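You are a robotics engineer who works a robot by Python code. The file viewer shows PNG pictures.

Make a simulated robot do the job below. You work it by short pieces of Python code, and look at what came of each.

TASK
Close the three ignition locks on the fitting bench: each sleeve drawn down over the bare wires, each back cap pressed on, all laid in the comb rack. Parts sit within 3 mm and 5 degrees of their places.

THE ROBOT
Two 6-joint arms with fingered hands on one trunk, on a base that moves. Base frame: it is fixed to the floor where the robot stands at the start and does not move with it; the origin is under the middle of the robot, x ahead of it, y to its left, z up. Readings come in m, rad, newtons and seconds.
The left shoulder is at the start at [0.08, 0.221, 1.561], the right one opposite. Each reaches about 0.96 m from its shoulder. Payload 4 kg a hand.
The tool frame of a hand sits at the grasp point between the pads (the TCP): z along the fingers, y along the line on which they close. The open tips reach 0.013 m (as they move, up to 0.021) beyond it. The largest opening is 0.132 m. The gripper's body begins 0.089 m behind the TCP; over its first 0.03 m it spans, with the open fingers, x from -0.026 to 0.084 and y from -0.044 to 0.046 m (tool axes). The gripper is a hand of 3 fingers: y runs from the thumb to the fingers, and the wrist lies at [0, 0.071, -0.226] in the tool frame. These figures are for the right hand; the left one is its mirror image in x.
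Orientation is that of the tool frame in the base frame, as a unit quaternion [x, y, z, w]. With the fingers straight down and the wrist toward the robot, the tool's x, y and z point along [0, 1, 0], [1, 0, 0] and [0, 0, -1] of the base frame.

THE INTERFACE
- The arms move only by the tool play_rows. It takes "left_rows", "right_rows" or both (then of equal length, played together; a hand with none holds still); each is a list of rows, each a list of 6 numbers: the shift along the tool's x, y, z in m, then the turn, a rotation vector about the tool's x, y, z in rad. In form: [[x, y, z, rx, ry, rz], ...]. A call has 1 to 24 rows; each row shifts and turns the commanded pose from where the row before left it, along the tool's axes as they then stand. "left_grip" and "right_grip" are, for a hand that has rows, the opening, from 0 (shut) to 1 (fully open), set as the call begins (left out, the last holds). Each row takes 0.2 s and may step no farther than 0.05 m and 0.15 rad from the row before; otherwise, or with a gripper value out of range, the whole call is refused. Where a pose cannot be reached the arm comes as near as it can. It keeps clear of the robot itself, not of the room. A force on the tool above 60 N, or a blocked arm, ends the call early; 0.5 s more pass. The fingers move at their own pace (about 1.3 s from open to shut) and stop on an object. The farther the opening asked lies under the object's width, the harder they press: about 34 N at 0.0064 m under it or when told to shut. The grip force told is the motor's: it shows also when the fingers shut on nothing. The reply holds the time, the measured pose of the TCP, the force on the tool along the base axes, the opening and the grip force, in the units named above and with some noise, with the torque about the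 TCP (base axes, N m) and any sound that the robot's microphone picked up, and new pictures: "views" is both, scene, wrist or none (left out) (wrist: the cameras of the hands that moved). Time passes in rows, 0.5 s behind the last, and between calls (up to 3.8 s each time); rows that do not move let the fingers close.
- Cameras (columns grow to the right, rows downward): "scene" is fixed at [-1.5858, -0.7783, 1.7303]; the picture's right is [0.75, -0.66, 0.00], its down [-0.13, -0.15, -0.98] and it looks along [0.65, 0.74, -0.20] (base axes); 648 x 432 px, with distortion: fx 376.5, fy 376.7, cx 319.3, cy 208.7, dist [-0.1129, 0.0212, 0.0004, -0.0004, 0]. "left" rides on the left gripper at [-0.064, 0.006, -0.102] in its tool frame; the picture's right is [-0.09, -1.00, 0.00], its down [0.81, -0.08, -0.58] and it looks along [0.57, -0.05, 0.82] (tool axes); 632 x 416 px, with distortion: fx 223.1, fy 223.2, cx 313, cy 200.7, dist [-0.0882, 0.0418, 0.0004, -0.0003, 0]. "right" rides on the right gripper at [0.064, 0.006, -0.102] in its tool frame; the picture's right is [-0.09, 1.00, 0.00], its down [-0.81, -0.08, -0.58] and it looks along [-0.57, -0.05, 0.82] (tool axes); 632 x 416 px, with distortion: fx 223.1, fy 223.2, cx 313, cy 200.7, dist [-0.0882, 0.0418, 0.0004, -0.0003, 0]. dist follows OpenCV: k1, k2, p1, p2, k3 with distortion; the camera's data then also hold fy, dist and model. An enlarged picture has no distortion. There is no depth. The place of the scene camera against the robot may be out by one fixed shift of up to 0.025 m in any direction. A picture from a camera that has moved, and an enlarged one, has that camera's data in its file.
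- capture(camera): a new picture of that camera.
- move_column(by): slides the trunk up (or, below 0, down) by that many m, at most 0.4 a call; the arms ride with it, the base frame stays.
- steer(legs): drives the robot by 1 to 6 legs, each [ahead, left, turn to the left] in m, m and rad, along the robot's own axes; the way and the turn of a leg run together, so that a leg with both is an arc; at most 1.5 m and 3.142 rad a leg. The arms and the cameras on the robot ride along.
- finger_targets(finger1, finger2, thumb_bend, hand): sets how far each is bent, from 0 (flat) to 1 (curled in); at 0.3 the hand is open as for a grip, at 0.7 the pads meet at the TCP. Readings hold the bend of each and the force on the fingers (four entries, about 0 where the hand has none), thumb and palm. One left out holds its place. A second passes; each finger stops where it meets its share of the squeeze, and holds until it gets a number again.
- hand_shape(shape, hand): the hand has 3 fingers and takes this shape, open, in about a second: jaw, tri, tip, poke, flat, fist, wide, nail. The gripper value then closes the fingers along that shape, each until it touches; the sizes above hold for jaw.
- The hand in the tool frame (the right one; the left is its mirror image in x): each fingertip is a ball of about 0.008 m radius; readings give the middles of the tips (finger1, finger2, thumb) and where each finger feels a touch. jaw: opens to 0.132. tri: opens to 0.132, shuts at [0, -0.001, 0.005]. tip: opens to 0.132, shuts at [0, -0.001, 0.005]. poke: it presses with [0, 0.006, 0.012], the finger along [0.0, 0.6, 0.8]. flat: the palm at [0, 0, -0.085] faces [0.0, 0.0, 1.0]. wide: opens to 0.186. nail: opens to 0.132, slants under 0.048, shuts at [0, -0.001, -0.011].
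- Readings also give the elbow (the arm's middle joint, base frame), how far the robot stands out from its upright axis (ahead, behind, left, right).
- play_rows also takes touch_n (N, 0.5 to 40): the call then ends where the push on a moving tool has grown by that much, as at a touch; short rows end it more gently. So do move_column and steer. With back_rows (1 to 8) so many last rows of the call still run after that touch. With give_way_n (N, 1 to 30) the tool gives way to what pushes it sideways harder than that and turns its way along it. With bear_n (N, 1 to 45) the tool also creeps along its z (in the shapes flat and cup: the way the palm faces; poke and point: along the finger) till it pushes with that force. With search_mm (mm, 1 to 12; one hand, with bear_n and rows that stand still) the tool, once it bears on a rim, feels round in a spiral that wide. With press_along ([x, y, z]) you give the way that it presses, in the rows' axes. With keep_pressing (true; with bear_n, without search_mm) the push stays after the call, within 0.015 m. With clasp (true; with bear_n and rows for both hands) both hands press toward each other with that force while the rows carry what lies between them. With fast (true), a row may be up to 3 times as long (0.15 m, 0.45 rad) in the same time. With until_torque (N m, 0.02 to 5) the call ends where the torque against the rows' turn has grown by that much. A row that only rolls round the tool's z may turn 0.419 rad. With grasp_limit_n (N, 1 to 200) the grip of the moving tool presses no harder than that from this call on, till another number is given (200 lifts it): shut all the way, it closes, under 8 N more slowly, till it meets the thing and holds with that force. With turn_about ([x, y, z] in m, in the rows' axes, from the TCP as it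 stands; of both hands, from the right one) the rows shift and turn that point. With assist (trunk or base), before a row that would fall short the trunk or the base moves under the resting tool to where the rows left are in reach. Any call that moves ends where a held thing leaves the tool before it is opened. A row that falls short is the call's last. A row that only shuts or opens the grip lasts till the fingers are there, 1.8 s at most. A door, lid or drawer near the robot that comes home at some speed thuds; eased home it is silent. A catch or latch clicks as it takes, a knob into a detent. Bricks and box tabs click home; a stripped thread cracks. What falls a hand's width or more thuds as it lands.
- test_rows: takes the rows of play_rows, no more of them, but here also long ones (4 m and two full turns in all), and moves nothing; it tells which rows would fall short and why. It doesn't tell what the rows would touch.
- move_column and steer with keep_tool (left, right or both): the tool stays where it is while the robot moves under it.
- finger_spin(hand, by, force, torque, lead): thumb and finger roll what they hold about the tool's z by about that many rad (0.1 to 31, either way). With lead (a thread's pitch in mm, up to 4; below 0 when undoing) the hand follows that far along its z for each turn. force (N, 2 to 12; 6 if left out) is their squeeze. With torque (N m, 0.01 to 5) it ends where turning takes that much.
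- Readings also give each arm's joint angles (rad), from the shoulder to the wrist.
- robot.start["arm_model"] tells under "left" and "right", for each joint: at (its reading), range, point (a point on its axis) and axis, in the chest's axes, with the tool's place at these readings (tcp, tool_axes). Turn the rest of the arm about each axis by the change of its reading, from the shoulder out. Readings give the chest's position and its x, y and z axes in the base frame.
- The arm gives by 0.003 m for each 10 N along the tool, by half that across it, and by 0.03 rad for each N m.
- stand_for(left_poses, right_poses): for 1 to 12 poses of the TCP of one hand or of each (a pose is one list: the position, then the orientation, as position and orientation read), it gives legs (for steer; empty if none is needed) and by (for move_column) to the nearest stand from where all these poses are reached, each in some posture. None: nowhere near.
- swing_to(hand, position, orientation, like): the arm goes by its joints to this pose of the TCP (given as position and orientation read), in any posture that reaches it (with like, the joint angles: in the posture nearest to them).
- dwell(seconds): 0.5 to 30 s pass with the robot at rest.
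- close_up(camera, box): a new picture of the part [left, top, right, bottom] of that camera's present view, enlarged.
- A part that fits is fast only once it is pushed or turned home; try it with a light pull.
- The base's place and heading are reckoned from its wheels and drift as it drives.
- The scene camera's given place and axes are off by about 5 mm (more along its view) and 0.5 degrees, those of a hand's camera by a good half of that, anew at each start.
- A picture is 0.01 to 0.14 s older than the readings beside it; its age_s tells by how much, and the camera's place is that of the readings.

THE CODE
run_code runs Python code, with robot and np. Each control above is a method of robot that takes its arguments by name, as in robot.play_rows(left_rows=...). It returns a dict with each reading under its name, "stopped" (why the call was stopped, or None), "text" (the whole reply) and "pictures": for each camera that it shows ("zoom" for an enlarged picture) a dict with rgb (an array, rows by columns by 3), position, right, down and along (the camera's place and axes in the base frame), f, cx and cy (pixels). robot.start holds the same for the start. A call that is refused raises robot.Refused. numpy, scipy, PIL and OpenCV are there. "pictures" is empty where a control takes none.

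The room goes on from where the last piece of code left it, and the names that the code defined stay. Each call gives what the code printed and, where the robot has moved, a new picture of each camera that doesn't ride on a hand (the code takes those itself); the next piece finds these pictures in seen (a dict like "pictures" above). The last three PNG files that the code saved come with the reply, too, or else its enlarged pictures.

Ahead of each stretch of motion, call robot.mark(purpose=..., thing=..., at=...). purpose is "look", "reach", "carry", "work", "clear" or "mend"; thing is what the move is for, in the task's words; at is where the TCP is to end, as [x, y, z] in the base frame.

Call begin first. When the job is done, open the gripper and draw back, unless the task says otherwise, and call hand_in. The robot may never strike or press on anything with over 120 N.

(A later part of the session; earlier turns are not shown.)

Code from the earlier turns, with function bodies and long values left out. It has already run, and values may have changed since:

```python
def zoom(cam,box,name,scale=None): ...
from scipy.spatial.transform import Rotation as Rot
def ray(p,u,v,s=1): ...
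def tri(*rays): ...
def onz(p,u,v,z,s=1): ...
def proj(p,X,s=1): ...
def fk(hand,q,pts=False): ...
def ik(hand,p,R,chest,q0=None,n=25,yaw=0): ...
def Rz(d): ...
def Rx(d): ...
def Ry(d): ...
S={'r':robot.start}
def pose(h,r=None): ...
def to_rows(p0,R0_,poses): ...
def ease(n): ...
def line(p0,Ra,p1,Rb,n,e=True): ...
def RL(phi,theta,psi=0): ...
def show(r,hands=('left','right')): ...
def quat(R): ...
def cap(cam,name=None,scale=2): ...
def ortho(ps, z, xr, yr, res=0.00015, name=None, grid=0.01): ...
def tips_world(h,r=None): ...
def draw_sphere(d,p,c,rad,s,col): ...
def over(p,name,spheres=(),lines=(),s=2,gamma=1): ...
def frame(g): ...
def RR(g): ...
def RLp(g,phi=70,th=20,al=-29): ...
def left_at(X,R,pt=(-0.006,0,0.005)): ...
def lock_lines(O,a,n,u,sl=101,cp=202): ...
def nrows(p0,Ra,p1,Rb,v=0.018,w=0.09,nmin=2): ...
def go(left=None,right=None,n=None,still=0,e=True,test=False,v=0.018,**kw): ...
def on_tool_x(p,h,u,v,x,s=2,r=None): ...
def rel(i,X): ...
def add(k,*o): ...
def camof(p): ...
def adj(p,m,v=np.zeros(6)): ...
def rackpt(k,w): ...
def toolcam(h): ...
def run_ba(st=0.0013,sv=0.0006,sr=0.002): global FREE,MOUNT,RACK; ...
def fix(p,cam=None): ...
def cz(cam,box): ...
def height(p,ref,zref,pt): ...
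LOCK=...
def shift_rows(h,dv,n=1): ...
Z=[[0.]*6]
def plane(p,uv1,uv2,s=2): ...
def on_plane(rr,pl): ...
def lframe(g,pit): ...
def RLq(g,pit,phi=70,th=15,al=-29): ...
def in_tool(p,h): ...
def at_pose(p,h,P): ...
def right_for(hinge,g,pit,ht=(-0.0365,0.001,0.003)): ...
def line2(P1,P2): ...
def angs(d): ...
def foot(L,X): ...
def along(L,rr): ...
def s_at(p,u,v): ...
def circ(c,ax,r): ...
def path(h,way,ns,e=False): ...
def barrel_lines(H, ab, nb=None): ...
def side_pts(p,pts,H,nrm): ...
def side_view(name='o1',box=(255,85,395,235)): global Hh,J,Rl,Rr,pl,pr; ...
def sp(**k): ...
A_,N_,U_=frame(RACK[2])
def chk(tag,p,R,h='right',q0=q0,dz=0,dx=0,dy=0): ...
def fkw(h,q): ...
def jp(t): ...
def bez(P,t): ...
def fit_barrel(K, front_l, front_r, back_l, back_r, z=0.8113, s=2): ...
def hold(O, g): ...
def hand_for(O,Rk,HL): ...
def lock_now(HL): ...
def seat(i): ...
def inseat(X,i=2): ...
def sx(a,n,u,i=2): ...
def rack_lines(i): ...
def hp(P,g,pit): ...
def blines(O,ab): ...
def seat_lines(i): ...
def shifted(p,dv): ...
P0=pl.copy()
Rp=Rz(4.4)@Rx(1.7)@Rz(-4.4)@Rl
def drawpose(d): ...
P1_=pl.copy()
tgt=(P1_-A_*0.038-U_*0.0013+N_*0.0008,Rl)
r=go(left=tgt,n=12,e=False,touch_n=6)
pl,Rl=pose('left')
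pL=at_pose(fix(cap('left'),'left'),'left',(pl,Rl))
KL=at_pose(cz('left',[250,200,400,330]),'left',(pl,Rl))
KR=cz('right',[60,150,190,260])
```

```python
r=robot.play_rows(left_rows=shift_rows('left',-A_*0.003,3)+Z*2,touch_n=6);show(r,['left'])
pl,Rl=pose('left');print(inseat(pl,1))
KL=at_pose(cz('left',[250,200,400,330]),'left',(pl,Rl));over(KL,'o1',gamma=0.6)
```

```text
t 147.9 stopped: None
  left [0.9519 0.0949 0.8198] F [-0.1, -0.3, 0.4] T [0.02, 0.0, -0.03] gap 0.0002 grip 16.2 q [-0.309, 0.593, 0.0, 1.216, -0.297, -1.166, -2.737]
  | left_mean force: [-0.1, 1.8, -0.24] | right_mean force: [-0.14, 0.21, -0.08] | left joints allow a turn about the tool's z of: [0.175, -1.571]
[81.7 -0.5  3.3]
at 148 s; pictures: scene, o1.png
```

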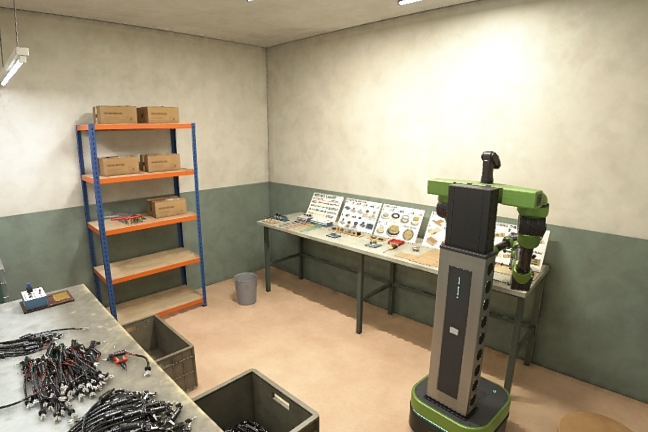

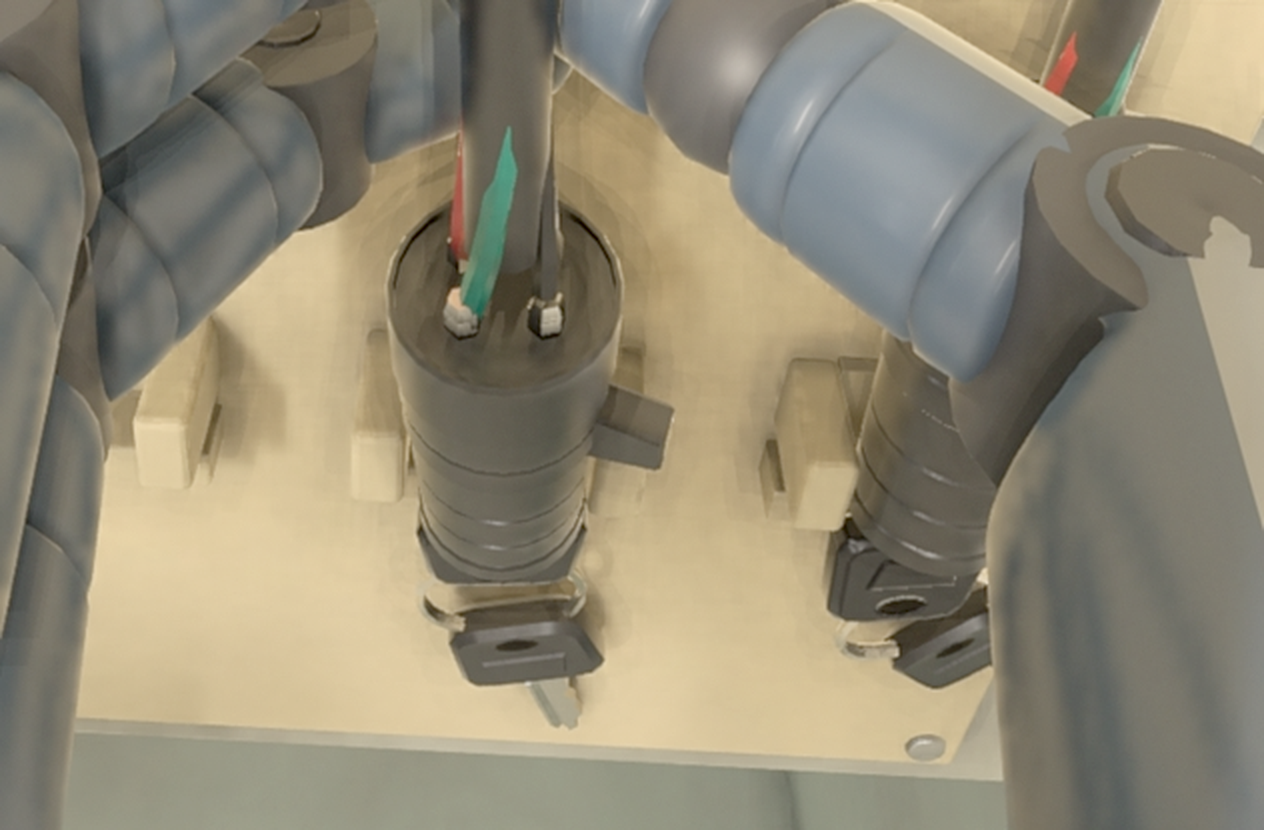

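```python
robot.mark(purpose="clear",thing="sleeve of the middle lock",at=[float(x) for x in pl+U_*0.03])
r=robot.play_rows(left_rows=shift_rows('left',-U_*0.001,1)+Z,left_grip=0.17);show(r,['left'])
pl,Rl=pose('left')
pL=at_pose(fix(cap('left'),'left'),'left',(pl,Rl));over(pL,'l')
KL=at_pose(cz('left',[250,200,400,330]),'left',(pl,Rl));over(KL,'o1',gamma=0.6,lines=seat_lines(1)+blines(sx(0,0,1,1),A_))
KR=cz('right',[60,150,190,260]);over(KR,'o2',gamma=0.7,lines=seat_lines(1)+blines(sx(0,0,1,1),A_)+blines(sx(3.3,-0.5,1,2),A_))
```

```text
t 149.0 stopped: None
  left [0.9516 0.0947 0.8194] F [0.3, -0.1, 0.1] T [-0.03, 0.01, 0.0] gap 0.0216 grip 0.1 q [-0.311, 0.592, 0.0, 1.216, -0.297, -1.166, -2.737]
  | left joints allow a turn about the tool's z of: [0.175, -1.571]
at 149 s; pictures: scene, l.png, o1.png, o2.png
```

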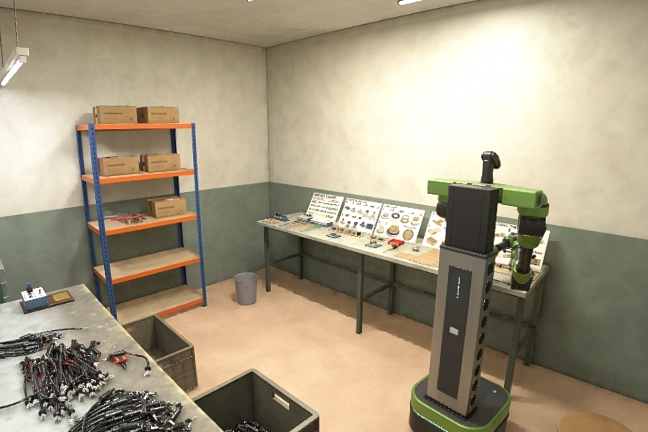

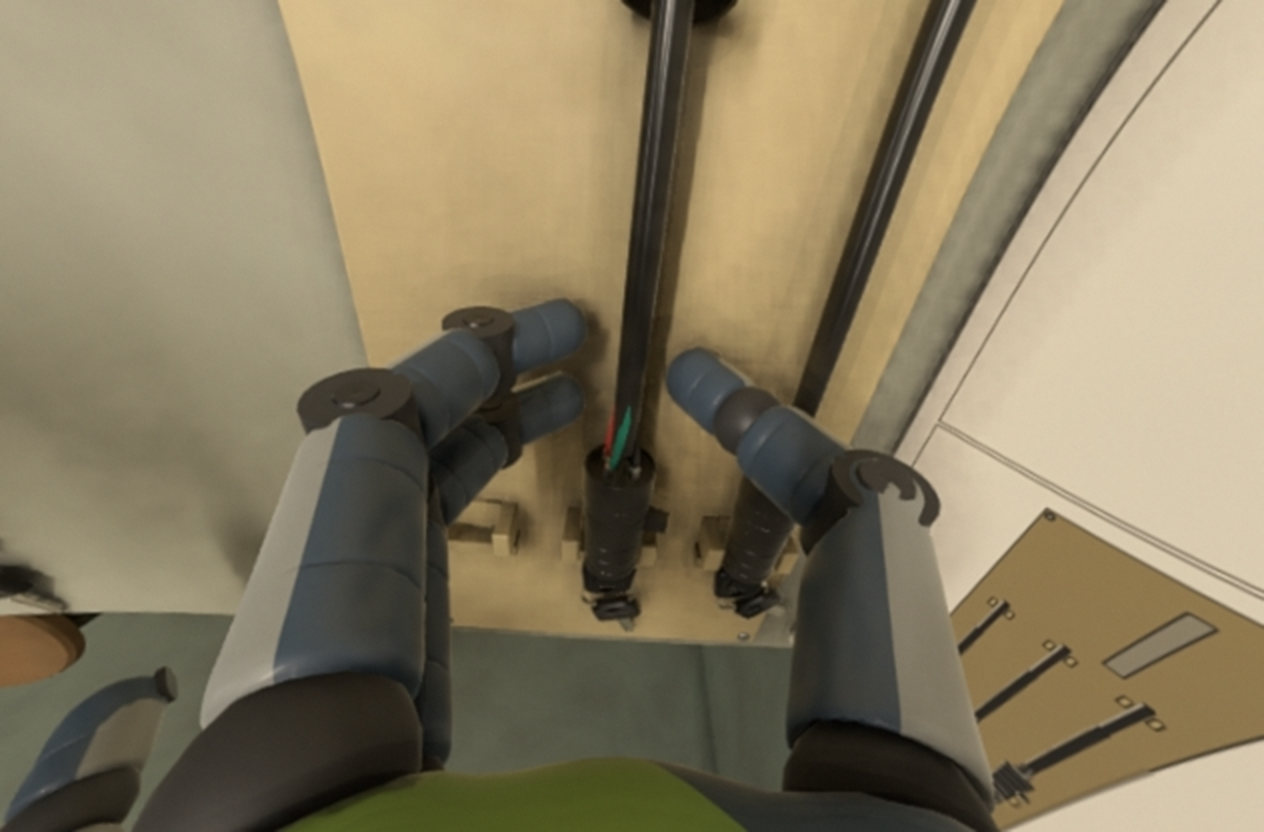

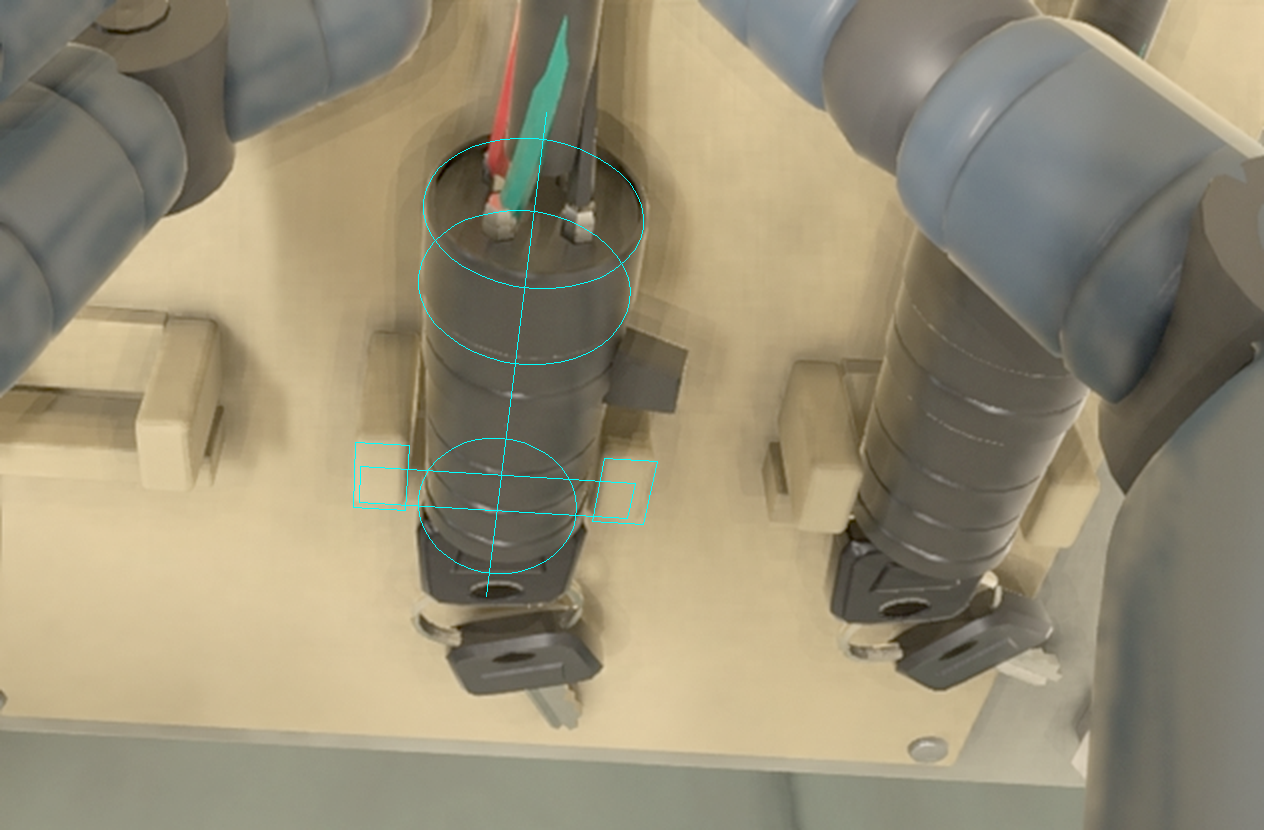

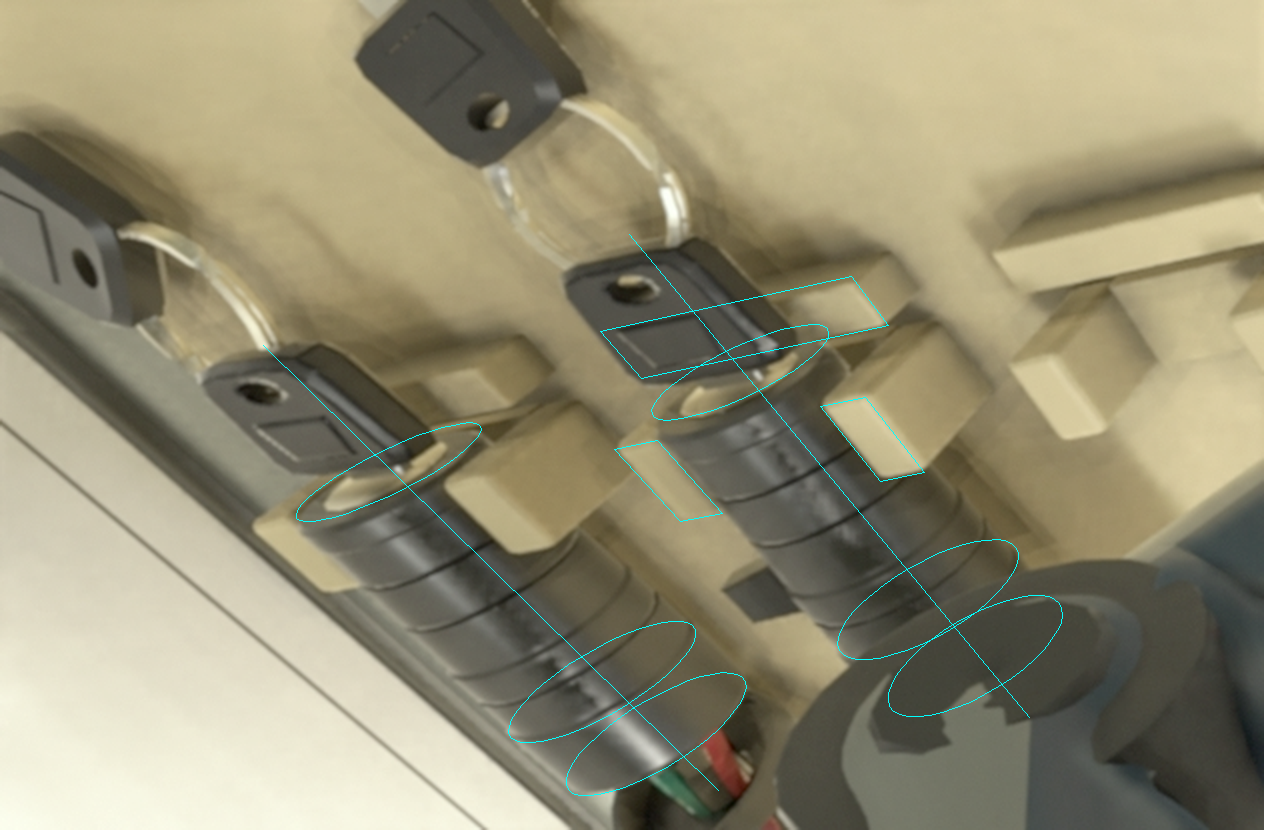

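```python
pl,Rl=pose('left');pr,Rr=pose('right')
PARK2=(np.array([0.885,0.262,0.955]),RR(14))
chk('park2',*PARK2,h='left',q0=S['r']['left_joint angles'])
O3,g3=LOCK[3];O3=np.array(O3);a3,n3,u3=frame(g3)
T3=O3+a3*0.029+n3*0.0035;T3[2]=0.8167;R3=RR(g3-2)
def curve(h,CP,R1,n,lead=0):
    p,R=pose(h);rv=Rot.from_matrix(R1@R.T).as_rotvec()
    return [(bez([p]+list(CP),t),Rot.from_rotvec(rv*max(0,(t-lead)/(1-lead))).as_matrix()@R) for t in ease(n)]
PL=curve('left',[pl+U_*0.08,PARK2[0]+[0.02,-0.06,0],PARK2[0]],PARK2[1],14,0.2)
PR=curve('right',[T3+U_*0.07+N_*0.01,T3+U_*0.024],R3,10);PR+=[PR[-1]]*4
lr,rr=to_rows(pl,Rl,PL),to_rows(pr,Rr,PR)
print(robot.test_rows(left_rows=lr,right_rows=rr)['text'][:120])
robot.mark(purpose="reach",thing="near lock",at=[float(x) for x in T3])
r=robot.play_rows(left_rows=lr,right_rows=rr,left_grip=0.3,right_grip=0.30);show(r)
pl,Rl=pose('left');pr,Rr=pose('right')
pL=at_pose(fix(cap('left'),'left'),'left',(pl,Rl));over(pL,'l',lines=rack_lines(0))
K2=at_pose(cz('right',[240,70,400,240]),'right',(pr,Rr))
over(K2,'o1',lines=lock_lines(O3,a3,n3,u3),gamma=0.55)
```

```text
park2 [0.885 0.262 0.955] err 0.0000 [-0.02  0.5   0.    1.79 -0.17 -1.61 -2.94] elbow [0.53 0.25 0.98]
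every row is in reach
left fingertips at the last pose, as now bent (base frame): [[0.864, 0.268, 0.951], [0.87, 0.245, 
t 153.2 stopped: None
  left [0.8862 0.2612 0.9568] F [0.3, 0.4, 0.5] T [0.01, 0.01, 0.0] gap 0.0391 grip 0.0 q [-0.031, 0.494, 0.0, 1.813, -0.178, -1.62, -2.946]
  right [0.6987 0.0069 0.8392] F [-0.5, 0.6, -0.3] T [-0.02, 0.0, -0.05] gap 0.0403 grip 0.1 q [-0.571, 0.021, 0.0, 2.098, -0.375, -1.51, -2.646]
  | left joints allow a turn about the tool's z of: [0.0, -1.047] | right joints allow a turn about the tool's z of: [0.873, -0.349]
at 153 s; pictures: scene, l.png, o1.png
```

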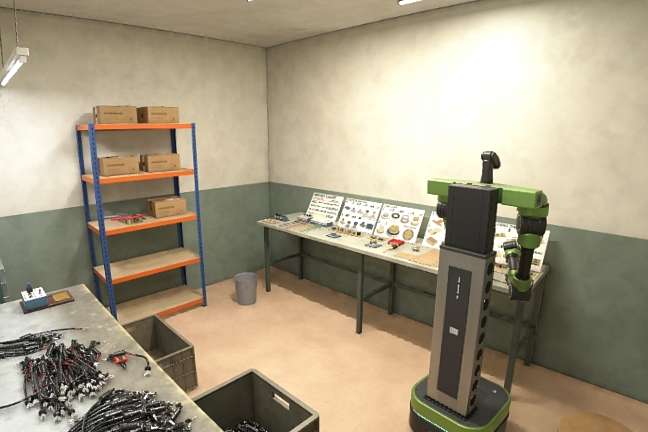

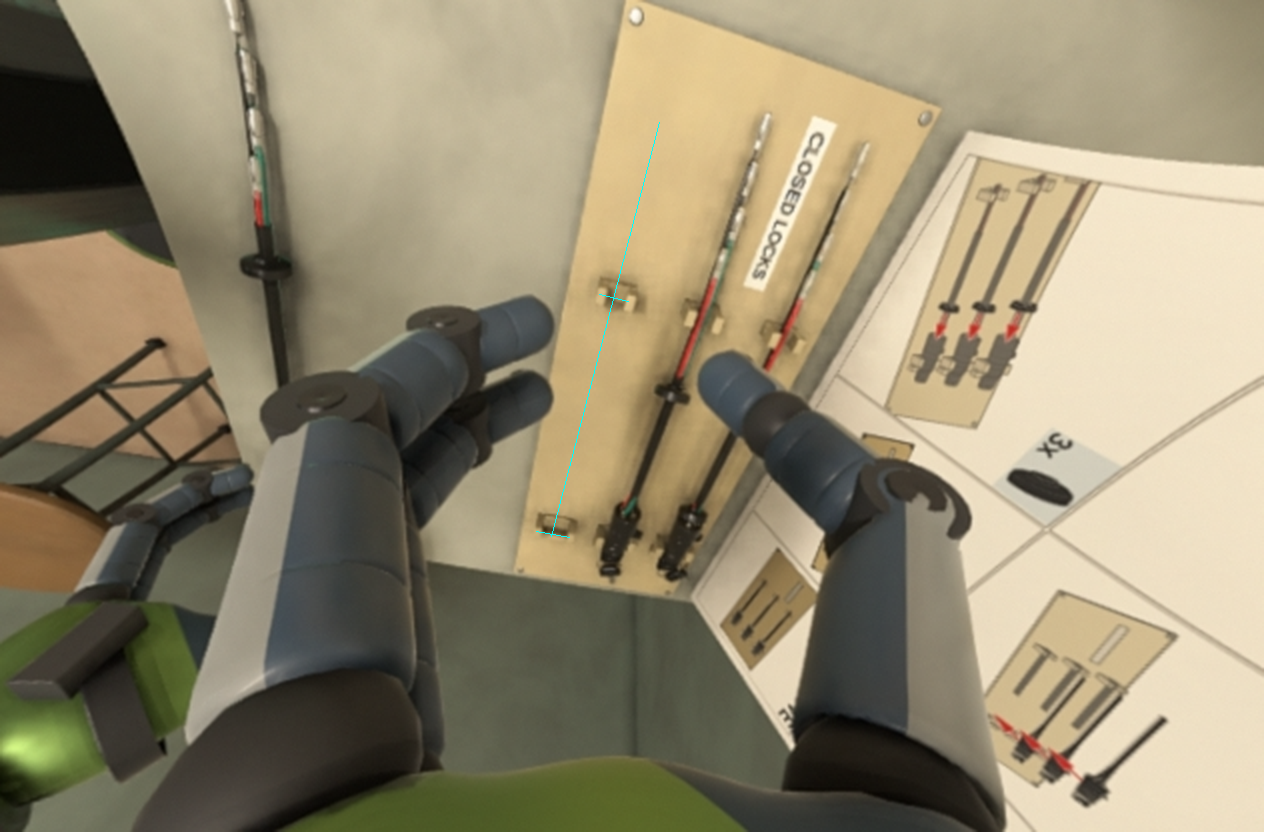

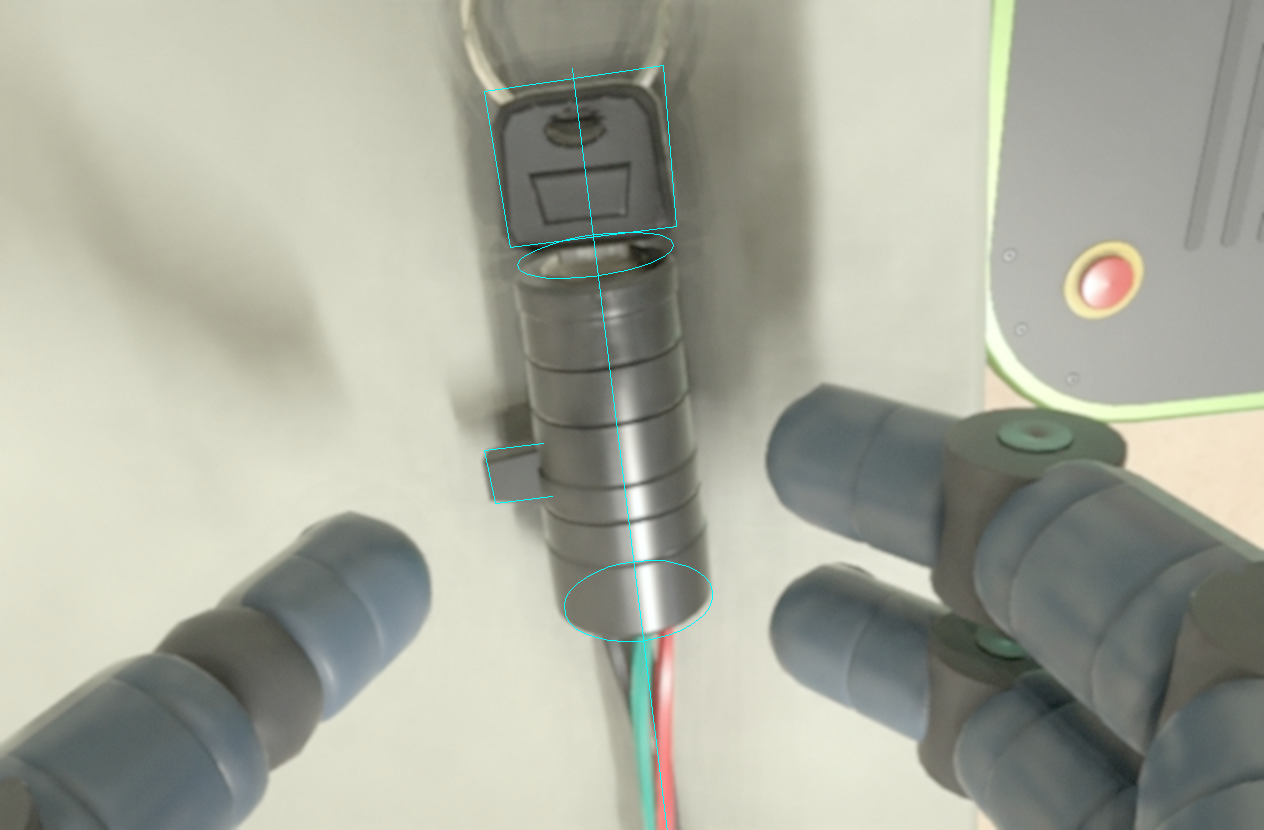

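```python
T3=O3+a3*0.0288+n3*0.0037;T3[2]=0.8164
r=go(right=(T3,R3),n=4,still=1)
pr,Rr=pose('right')
K2=at_pose(cz('right',[240,100,390,240]),'right',(pr,Rr))
over(K2,'o1',lines=lock_lines(O3,a3,n3,u3),spheres=[(t,0.0073) for t in tips_world('right')],gamma=0.55)
print([rel(3,t) for t in tips_world('right')])
```

```text
t 154.4 stopped: None
  left [0.8865 0.2611 0.9571] F [-0.2, -0.4, 0.0] T [0.01, -0.02, 0.01] gap 0.0391 grip 0.1 q [-0.031, 0.496, 0.0, 1.812, -0.178, -1.62, -2.946]
  right [0.6988 0.0076 0.8167] F [-0.2, 0.6, 0.0] T [0.0, 0.02, 0.04] gap 0.0403 grip 0.1 q [-0.567, -0.002, 0.0, 2.056, -0.368, -1.452, -2.623]
  | right joints allow a turn about the tool's z of: [1.047, -0.349]
[array([ 18.8, -24.7,   0.4]), array([ 42.3, -23.4,   0.3]), array([28.1, 33.5,  1. ])]
at 154 s; pictures: scene, o1.png
```

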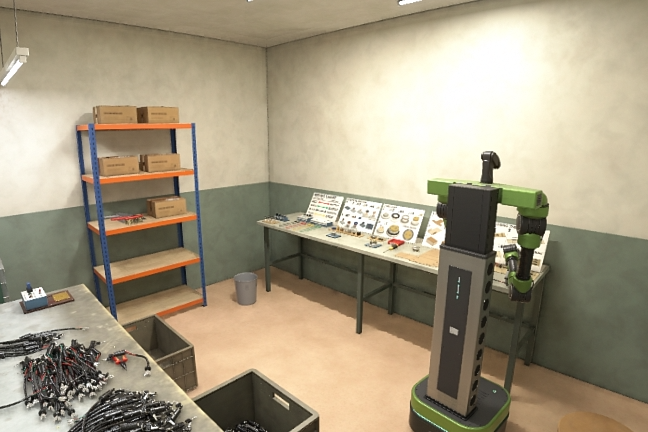

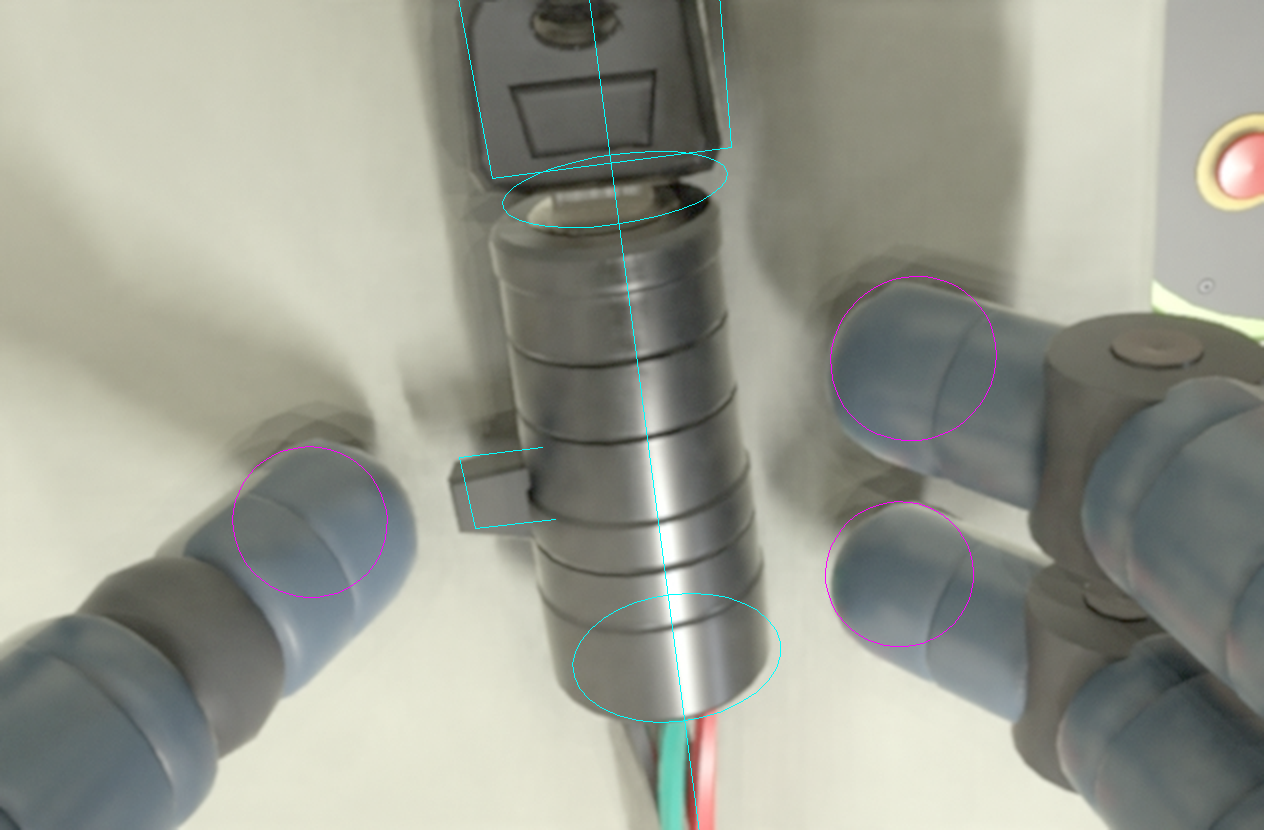

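```python
F,B=fit_barrel(K2,(492,232),(718,203),(558,668),(768,640),z=0.8118)
gk=angs((B-F)/np.linalg.norm(B-F))[0];print(hold(F,gk)[0])
fr=np.array(frame(gk))
for nm,p,z in (('lug front',(450,478),0.8135),('lug rear',(458,532),0.8135),('thumb',(333,523),0.8125),('f1',(912,366),0.812),('f2',(905,577),0.812)):
    print(nm,(fr@(onz(K2,*p,z,2)-F)*1e3).round(1))
```

```text
[ 0.6966 -0.0194  0.8118] [0.696  0.0274 0.8118] 0.04678308701859355 (0.72, 0.0)
[0.0271 0.0016 0.0049]
lug front [22.2 17.6  1.7]
lug rear [28.2 18.   1.7]
thumb [26.3 30.1  0.7]
f1 [ 16.9 -25.9   0.2]
f2 [ 40.  -25.3   0.2]
at 154 s; pictures: none, as the robot has not moved
```

```python
dv=a3*0.0007+n3*0.0019-U_*0.0003
r=robot.play_rows(right_rows=shift_rows('right',dv,1)+Z);
r=robot.play_rows(right_rows=Z*5,right_grip=0.155);show(r,['right'])
print(r['right_bend'],r['right_finger forces'],r['right_fingertips'])
```

```text
t 157.6 stopped: None
  right [0.7    0.0082 0.817 ] F [-0.8, 0.7, 2.2] T [0.0, 0.03, 0.01] gap 0.0227 grip 14.7 q [-0.564, 0.003, 0.0, 2.047, -0.367, -1.45, -2.625]
  | left_mean force: [-0.08, 0.03, 0.02] | right_mean force: [0.13, 0.01, 0.55] | right_touch: [[0.0115, 0.0111, 0.0046], [-0.0112, 0.0128, 0.005], [0.0001, -0.01, 0.003]] | right joints allow a turn about the tool's z of: [1.047, -0.349]
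[0.66, 0.64, 0.63] [5.6, 6.9, 0.0, 0.0, 12.6, 0.1] [[0.0122, 0.0165, 0.0045], [-0.0124, 0.0165, 0.0051], [0.0003, -0.0156, 0.0023]]
at 158 s; pictures: scene
```

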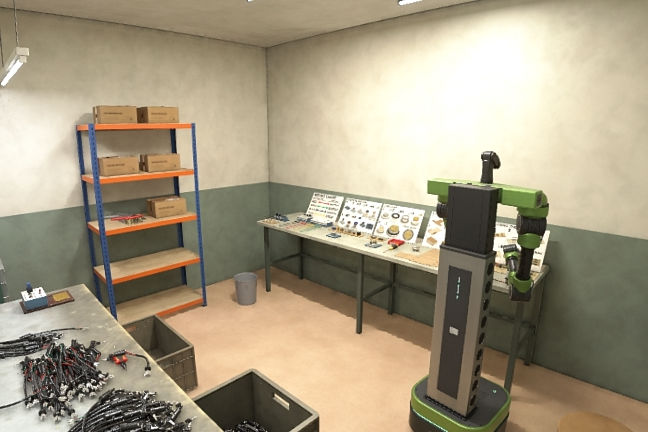

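```python
pr,Rr=pose('right')
K2=at_pose(cz('right',[240,90,390,250]),'right',(pr,Rr))
over(K2,'o1',lines=lock_lines(O3,a3,n3,u3),gamma=0.55)
```

```text
at 158 s; pictures: o1.png
```

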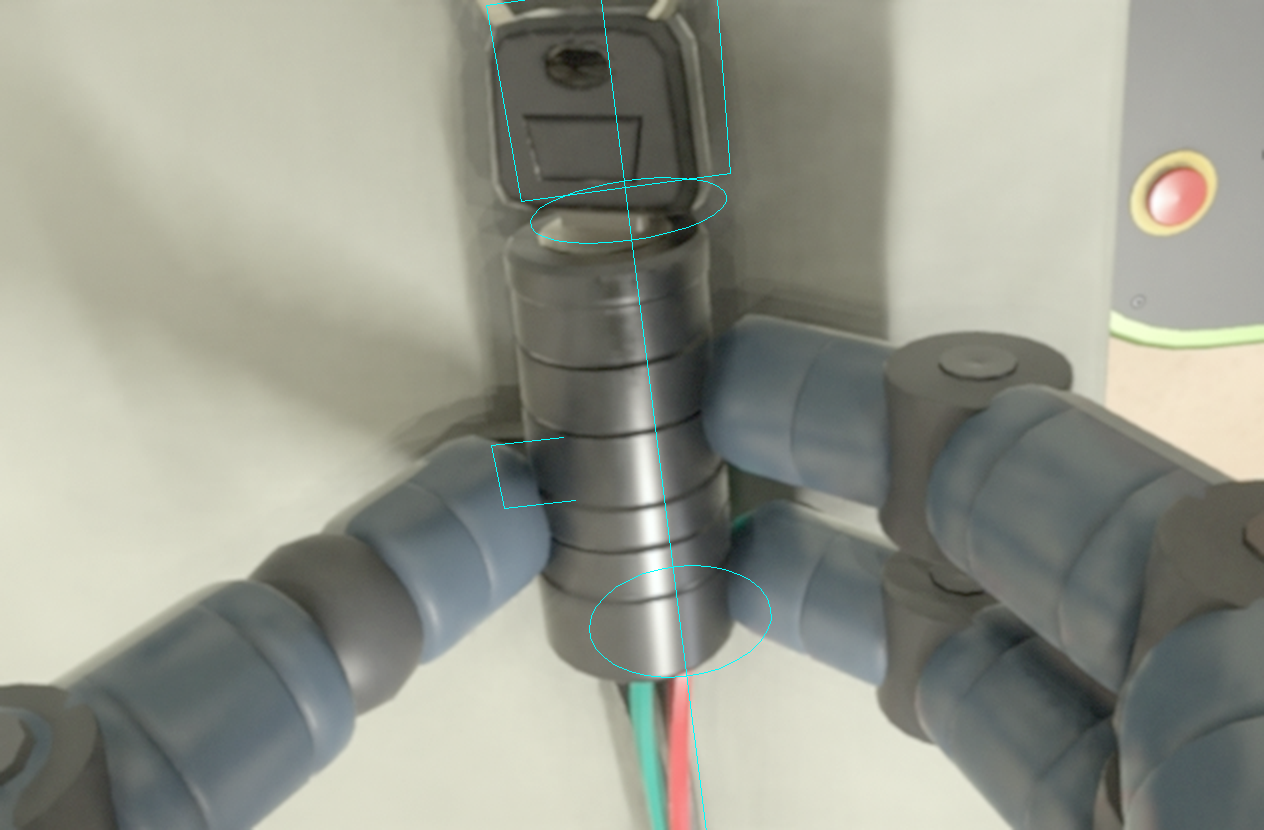

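```python
r=robot.play_rows(right_rows=Z*3,right_grip=0.115);show(r,['right'])
print(r['right_bend'],r['right_finger forces'],r['right_fingertips'])
```

```text
t 158.3 stopped: None
  right [0.7    0.0082 0.8169] F [-0.1, 0.0, 2.6] T [-0.01, -0.03, 0.02] gap 0.0224 grip 33.9 q [-0.564, 0.003, 0.0, 2.047, -0.367, -1.45, -2.625]
  | left_mean force: [-0.34, -0.24, 0.12] | right_mean force: [-0.48, -0.02, 1.8] | right_touch: [[0.0118, 0.0104, 0.0051], [-0.0112, 0.0114, 0.0053], [0.0, -0.0108, 0.0025]] | right joints allow a turn about the tool's z of: [1.047, -0.349]
[0.66, 0.65, 0.64] [13.7, 14.9, 0.1, 0.0, 28.6, 0.0] [[0.0115, 0.0154, 0.0047], [-0.0124, 0.0165, 0.0051], [0.0003, -0.0156, 0.0023]]
at 158 s; pictures: scene
```

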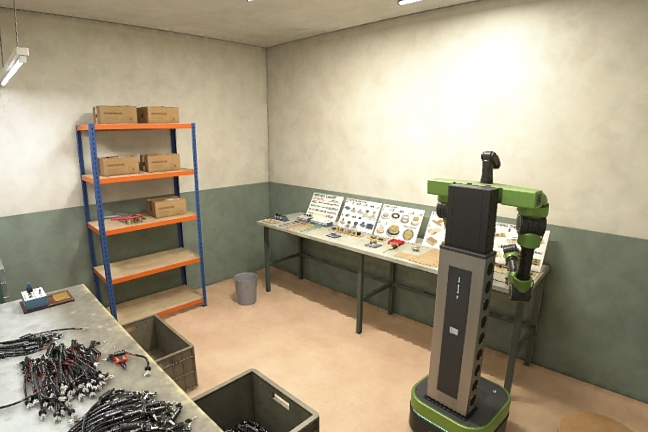

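```python
pr,Rr=pose('right')
K2=at_pose(cz('right',[240,90,390,250]),'right',(pr,Rr))
over(K2,'o1',gamma=0.55)
pL=at_pose(fix(cap('left'),'left'),'left',pose('left'))
print(rel(3,onz(pL,266,266,0.8125,2)),rel(3,onz(pL,263,226,0.8115,2)))
```

```text
[202.8   2.1   1. ] [225.9   2.7   0. ]
at 158 s; pictures: o1.png
```

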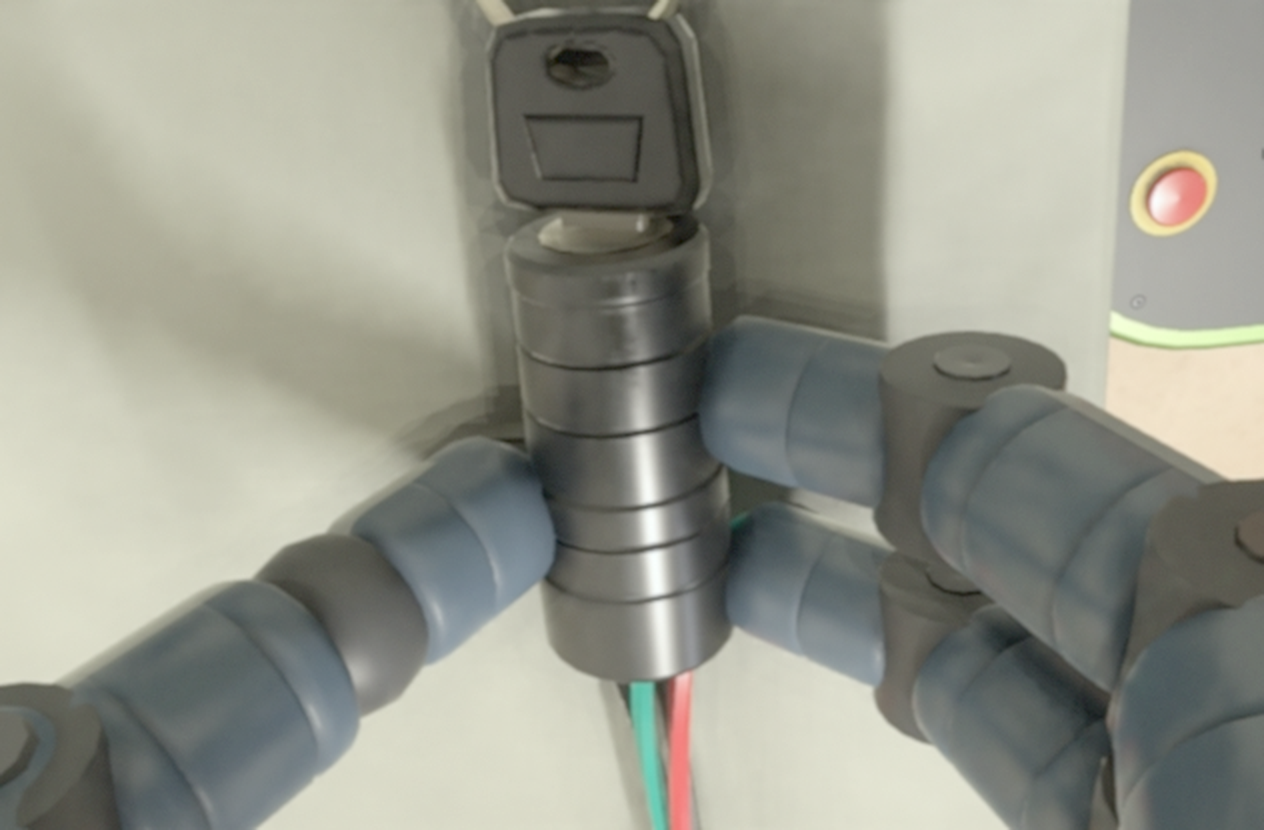

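```python
F,B=fit_barrel(K2,(505,255),(708,232),(548,640),(733,625),z=0.8106)
gk=angs((B-F)/np.linalg.norm(B-F))[0];Ok=F.copy();HL=hold(Ok,gk);print(gk,HL[0])
WA=hand_for(Ok+U_*0.007,Rz(gk)@Rx(13),HL)
O_a=Ok+U_*0.034+N_*0.012
O_t=sx(1,0,42,0)
CPs=[O_a,O_a+[0.02,0.004,0.05],O_t+[-0.035,-0.012,0.05],O_t]
pts=line(pr,Rr,*WA,4,False)+line(*WA,*hand_for(O_a,Rz(gk+0.5)@Rx(18),HL),4,False)
pts+=[hand_for(bez(CPs,t),Rz(gk+0.5+(4.4-gk-0.5)*t)@Rx(18),HL) for t in (lambda x:0.75*x+0.25*np.sin(np.pi/2*x))(np.arange(1,16)/15)]
rr=to_rows(pr,Rr,pts)+Z
print(np.array([p for p,_ in pts]).round(3));print(robot.test_rows(right_rows=rr)['text'][:100])
robot.mark(purpose="carry",thing="near lock",at=[float(x) for x in hand_for(sx(4.5,0,1,0),Rz(4.4),HL)[0]])
r=robot.play_rows(right_rows=rr);show(r,['right'])
pr,Rr=pose('right');O,Rk=lock_now(HL);print(inseat(O,0),angs(Rk[:,1]))
KL2=cz('left',[265,100,365,230]);over(KL2,'o2',lines=rack_lines(0))
KR=at_pose(cz('right',[280,215,380,315]),'right',(pr,Rr));over(KR,'o3',lines=rack_lines(0)+rack_lines(1)[1:2])
K2=at_pose(cz('right',[220,70,420,240]),'right',(pr,Rr));over(K2,'o1',lines=seat_lines(1)+seat_lines(0)+blines(O,Rk[:,1]),gamma=0.7)
```

```text
[ 0.698  -0.0184  0.8106] [0.6996 0.03   0.8106] 0.04837948549881163 (-1.85, 0.0)
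-1.85 [0.0266 0.0013 0.0063]
[[0.7   0.008 0.82 ]
 [0.7   0.007 0.823]
 [0.7   0.007 0.827]
 [0.7   0.006 0.83 ]
 [0.703 0.006 0.837]
 [0.706 0.006 0.844]
 [0.709 0.006 0.852]
 [0.712 0.006 0.859]
 [0.718 0.007 0.87 ]
 [0.728 0.008 0.879]
 [0.741 0.01  0.887]
 [0.756 0.011 0.893]
 [0.772 0.013 0.898]
 [0.79  0.015 0.902]
 [0.807 0.017 0.904]
 [0.824 0.02  0.904]
 [0.841 0.022 0.903]
 [0.856 0.024 0.9  ]
 [0.87  0.026 0.897]
 [0.881 0.028 0.892]
 [0.891 0.03  0.886]
 [0.899 0.032 0.88 ]
 [0.905 0.034 0.873]]
every row is in reach
right fingertips at the last pose, as now bent (base frame): [[0.892, 0.023, 0
t 163.5 stopped: None
  right [0.9057 0.0355 0.872 ] F [-1.1, 0.0, 0.4] T [-0.03, -0.01, 0.0] gap 0.0224 grip 33.8 q [-0.269, 0.485, 0.0, 1.518, 0.127, -1.258, -2.838]
  | right_touch: [[0.0118, 0.0101, 0.004], [-0.0108, 0.012, 0.0054], [-0.0003, -0.0111, 0.0041]] | right joints allow a turn about the tool's z of: [1.571, 0.0]
[ 2.6  0.4 41.3] (4.55, 17.93)
at 164 s; pictures: scene, o2.png, o3.png, o1.png
```

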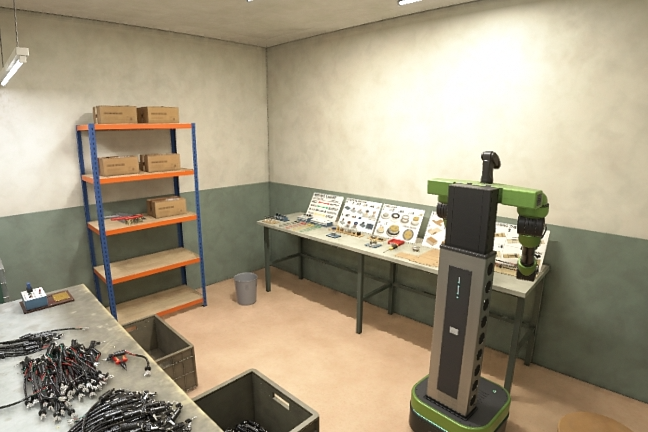

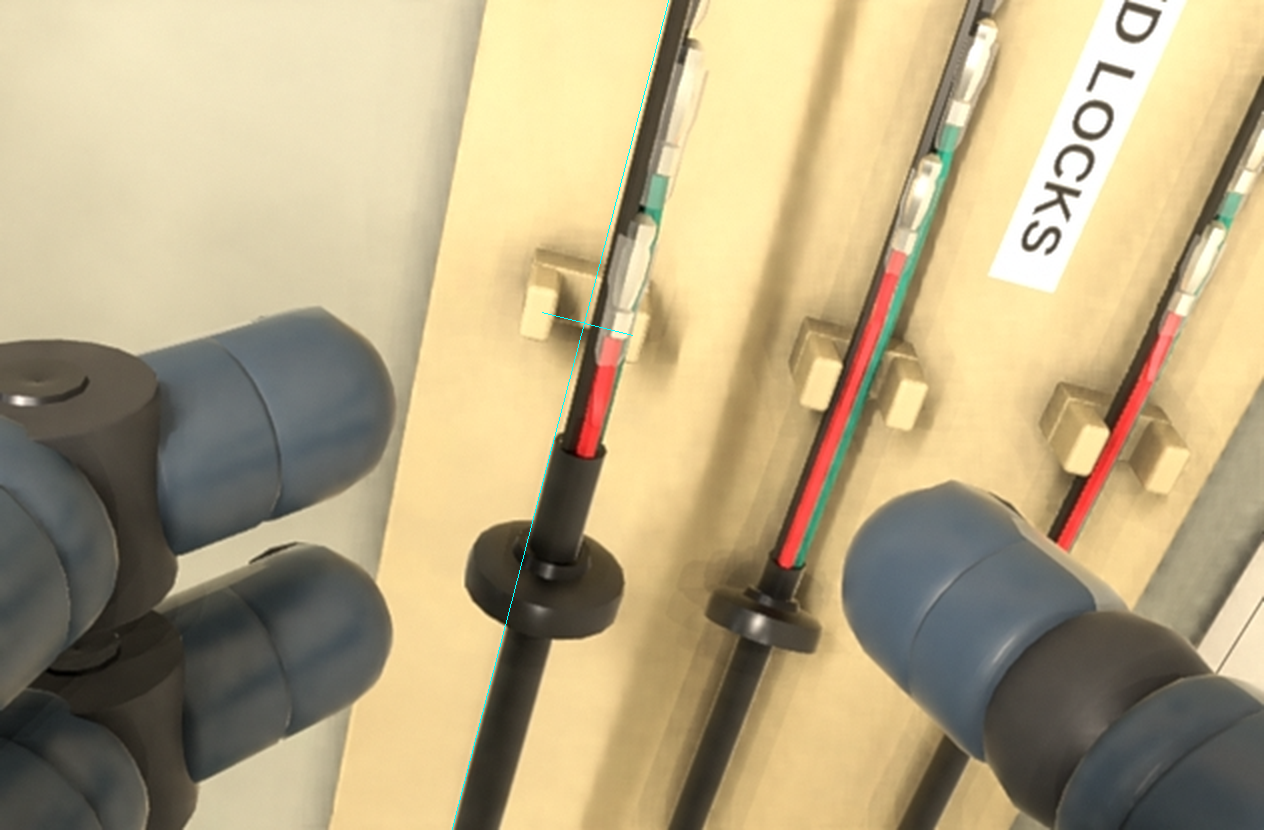

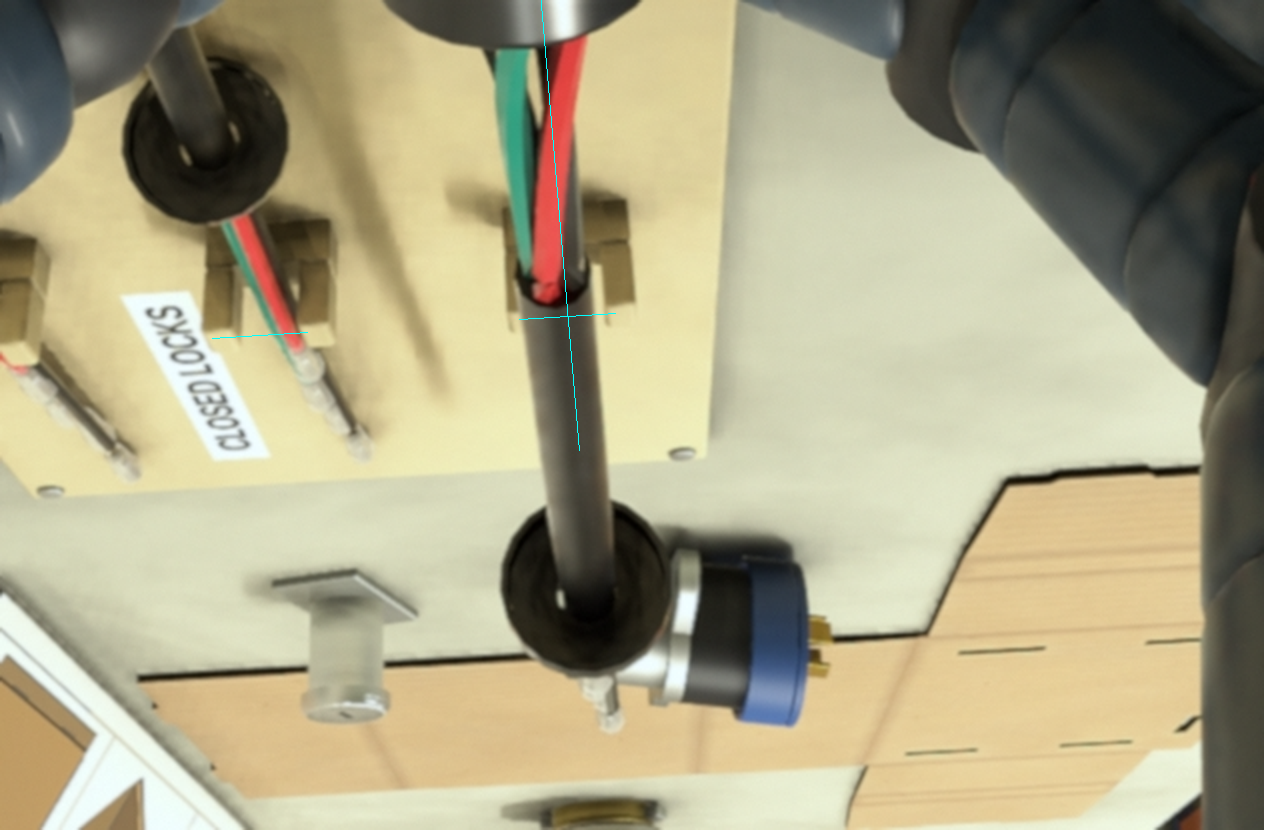

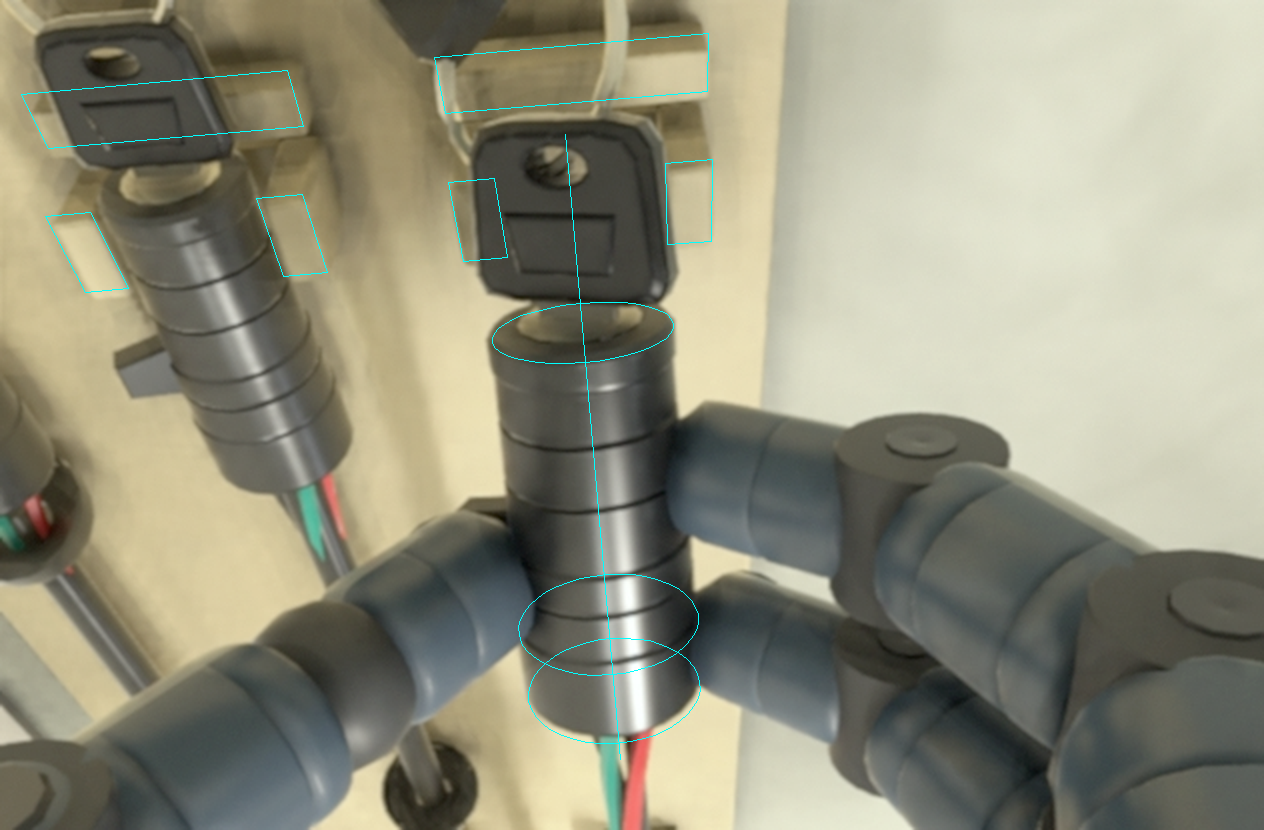

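```python
t=tri(ray(KL2,546,582,2),ray(KR,587-8,588,2));print('cap',inseat(t[0],0),t[1])
t=tri(ray(KL2,580,446,2),ray(KR,588-8,605,2));print('sleeve end',inseat(t[0],0),t[1])
print('hinge',inseat(O+Rk[:,1]*0.0485,0))
print([inseat(onz(KL2,*p,0.8248,2),0) for p in ((539,313),(633,335))])
print('lock2 sleeve end',inseat(onz(KL2,789,560,0.8175,2),1),'cap',inseat(onz(KL2,764,612,0.8185,2),1))
```

```text
cap [199.9   0.2  59.3] [0.0004, 0.0004]
sleeve end [222.1   0.3  55.5] [0.0006, 0.0006]
hinge [48.8  0.3 56.2]
[array([222.1,  -8.7,   8.3]), array([222.3,   8.3,   8.3])]
lock2 sleeve end [181.   -0.5   1. ] cap [168.3  -1.7   2. ]
at 164 s; pictures: none, as the robot has not moved
```

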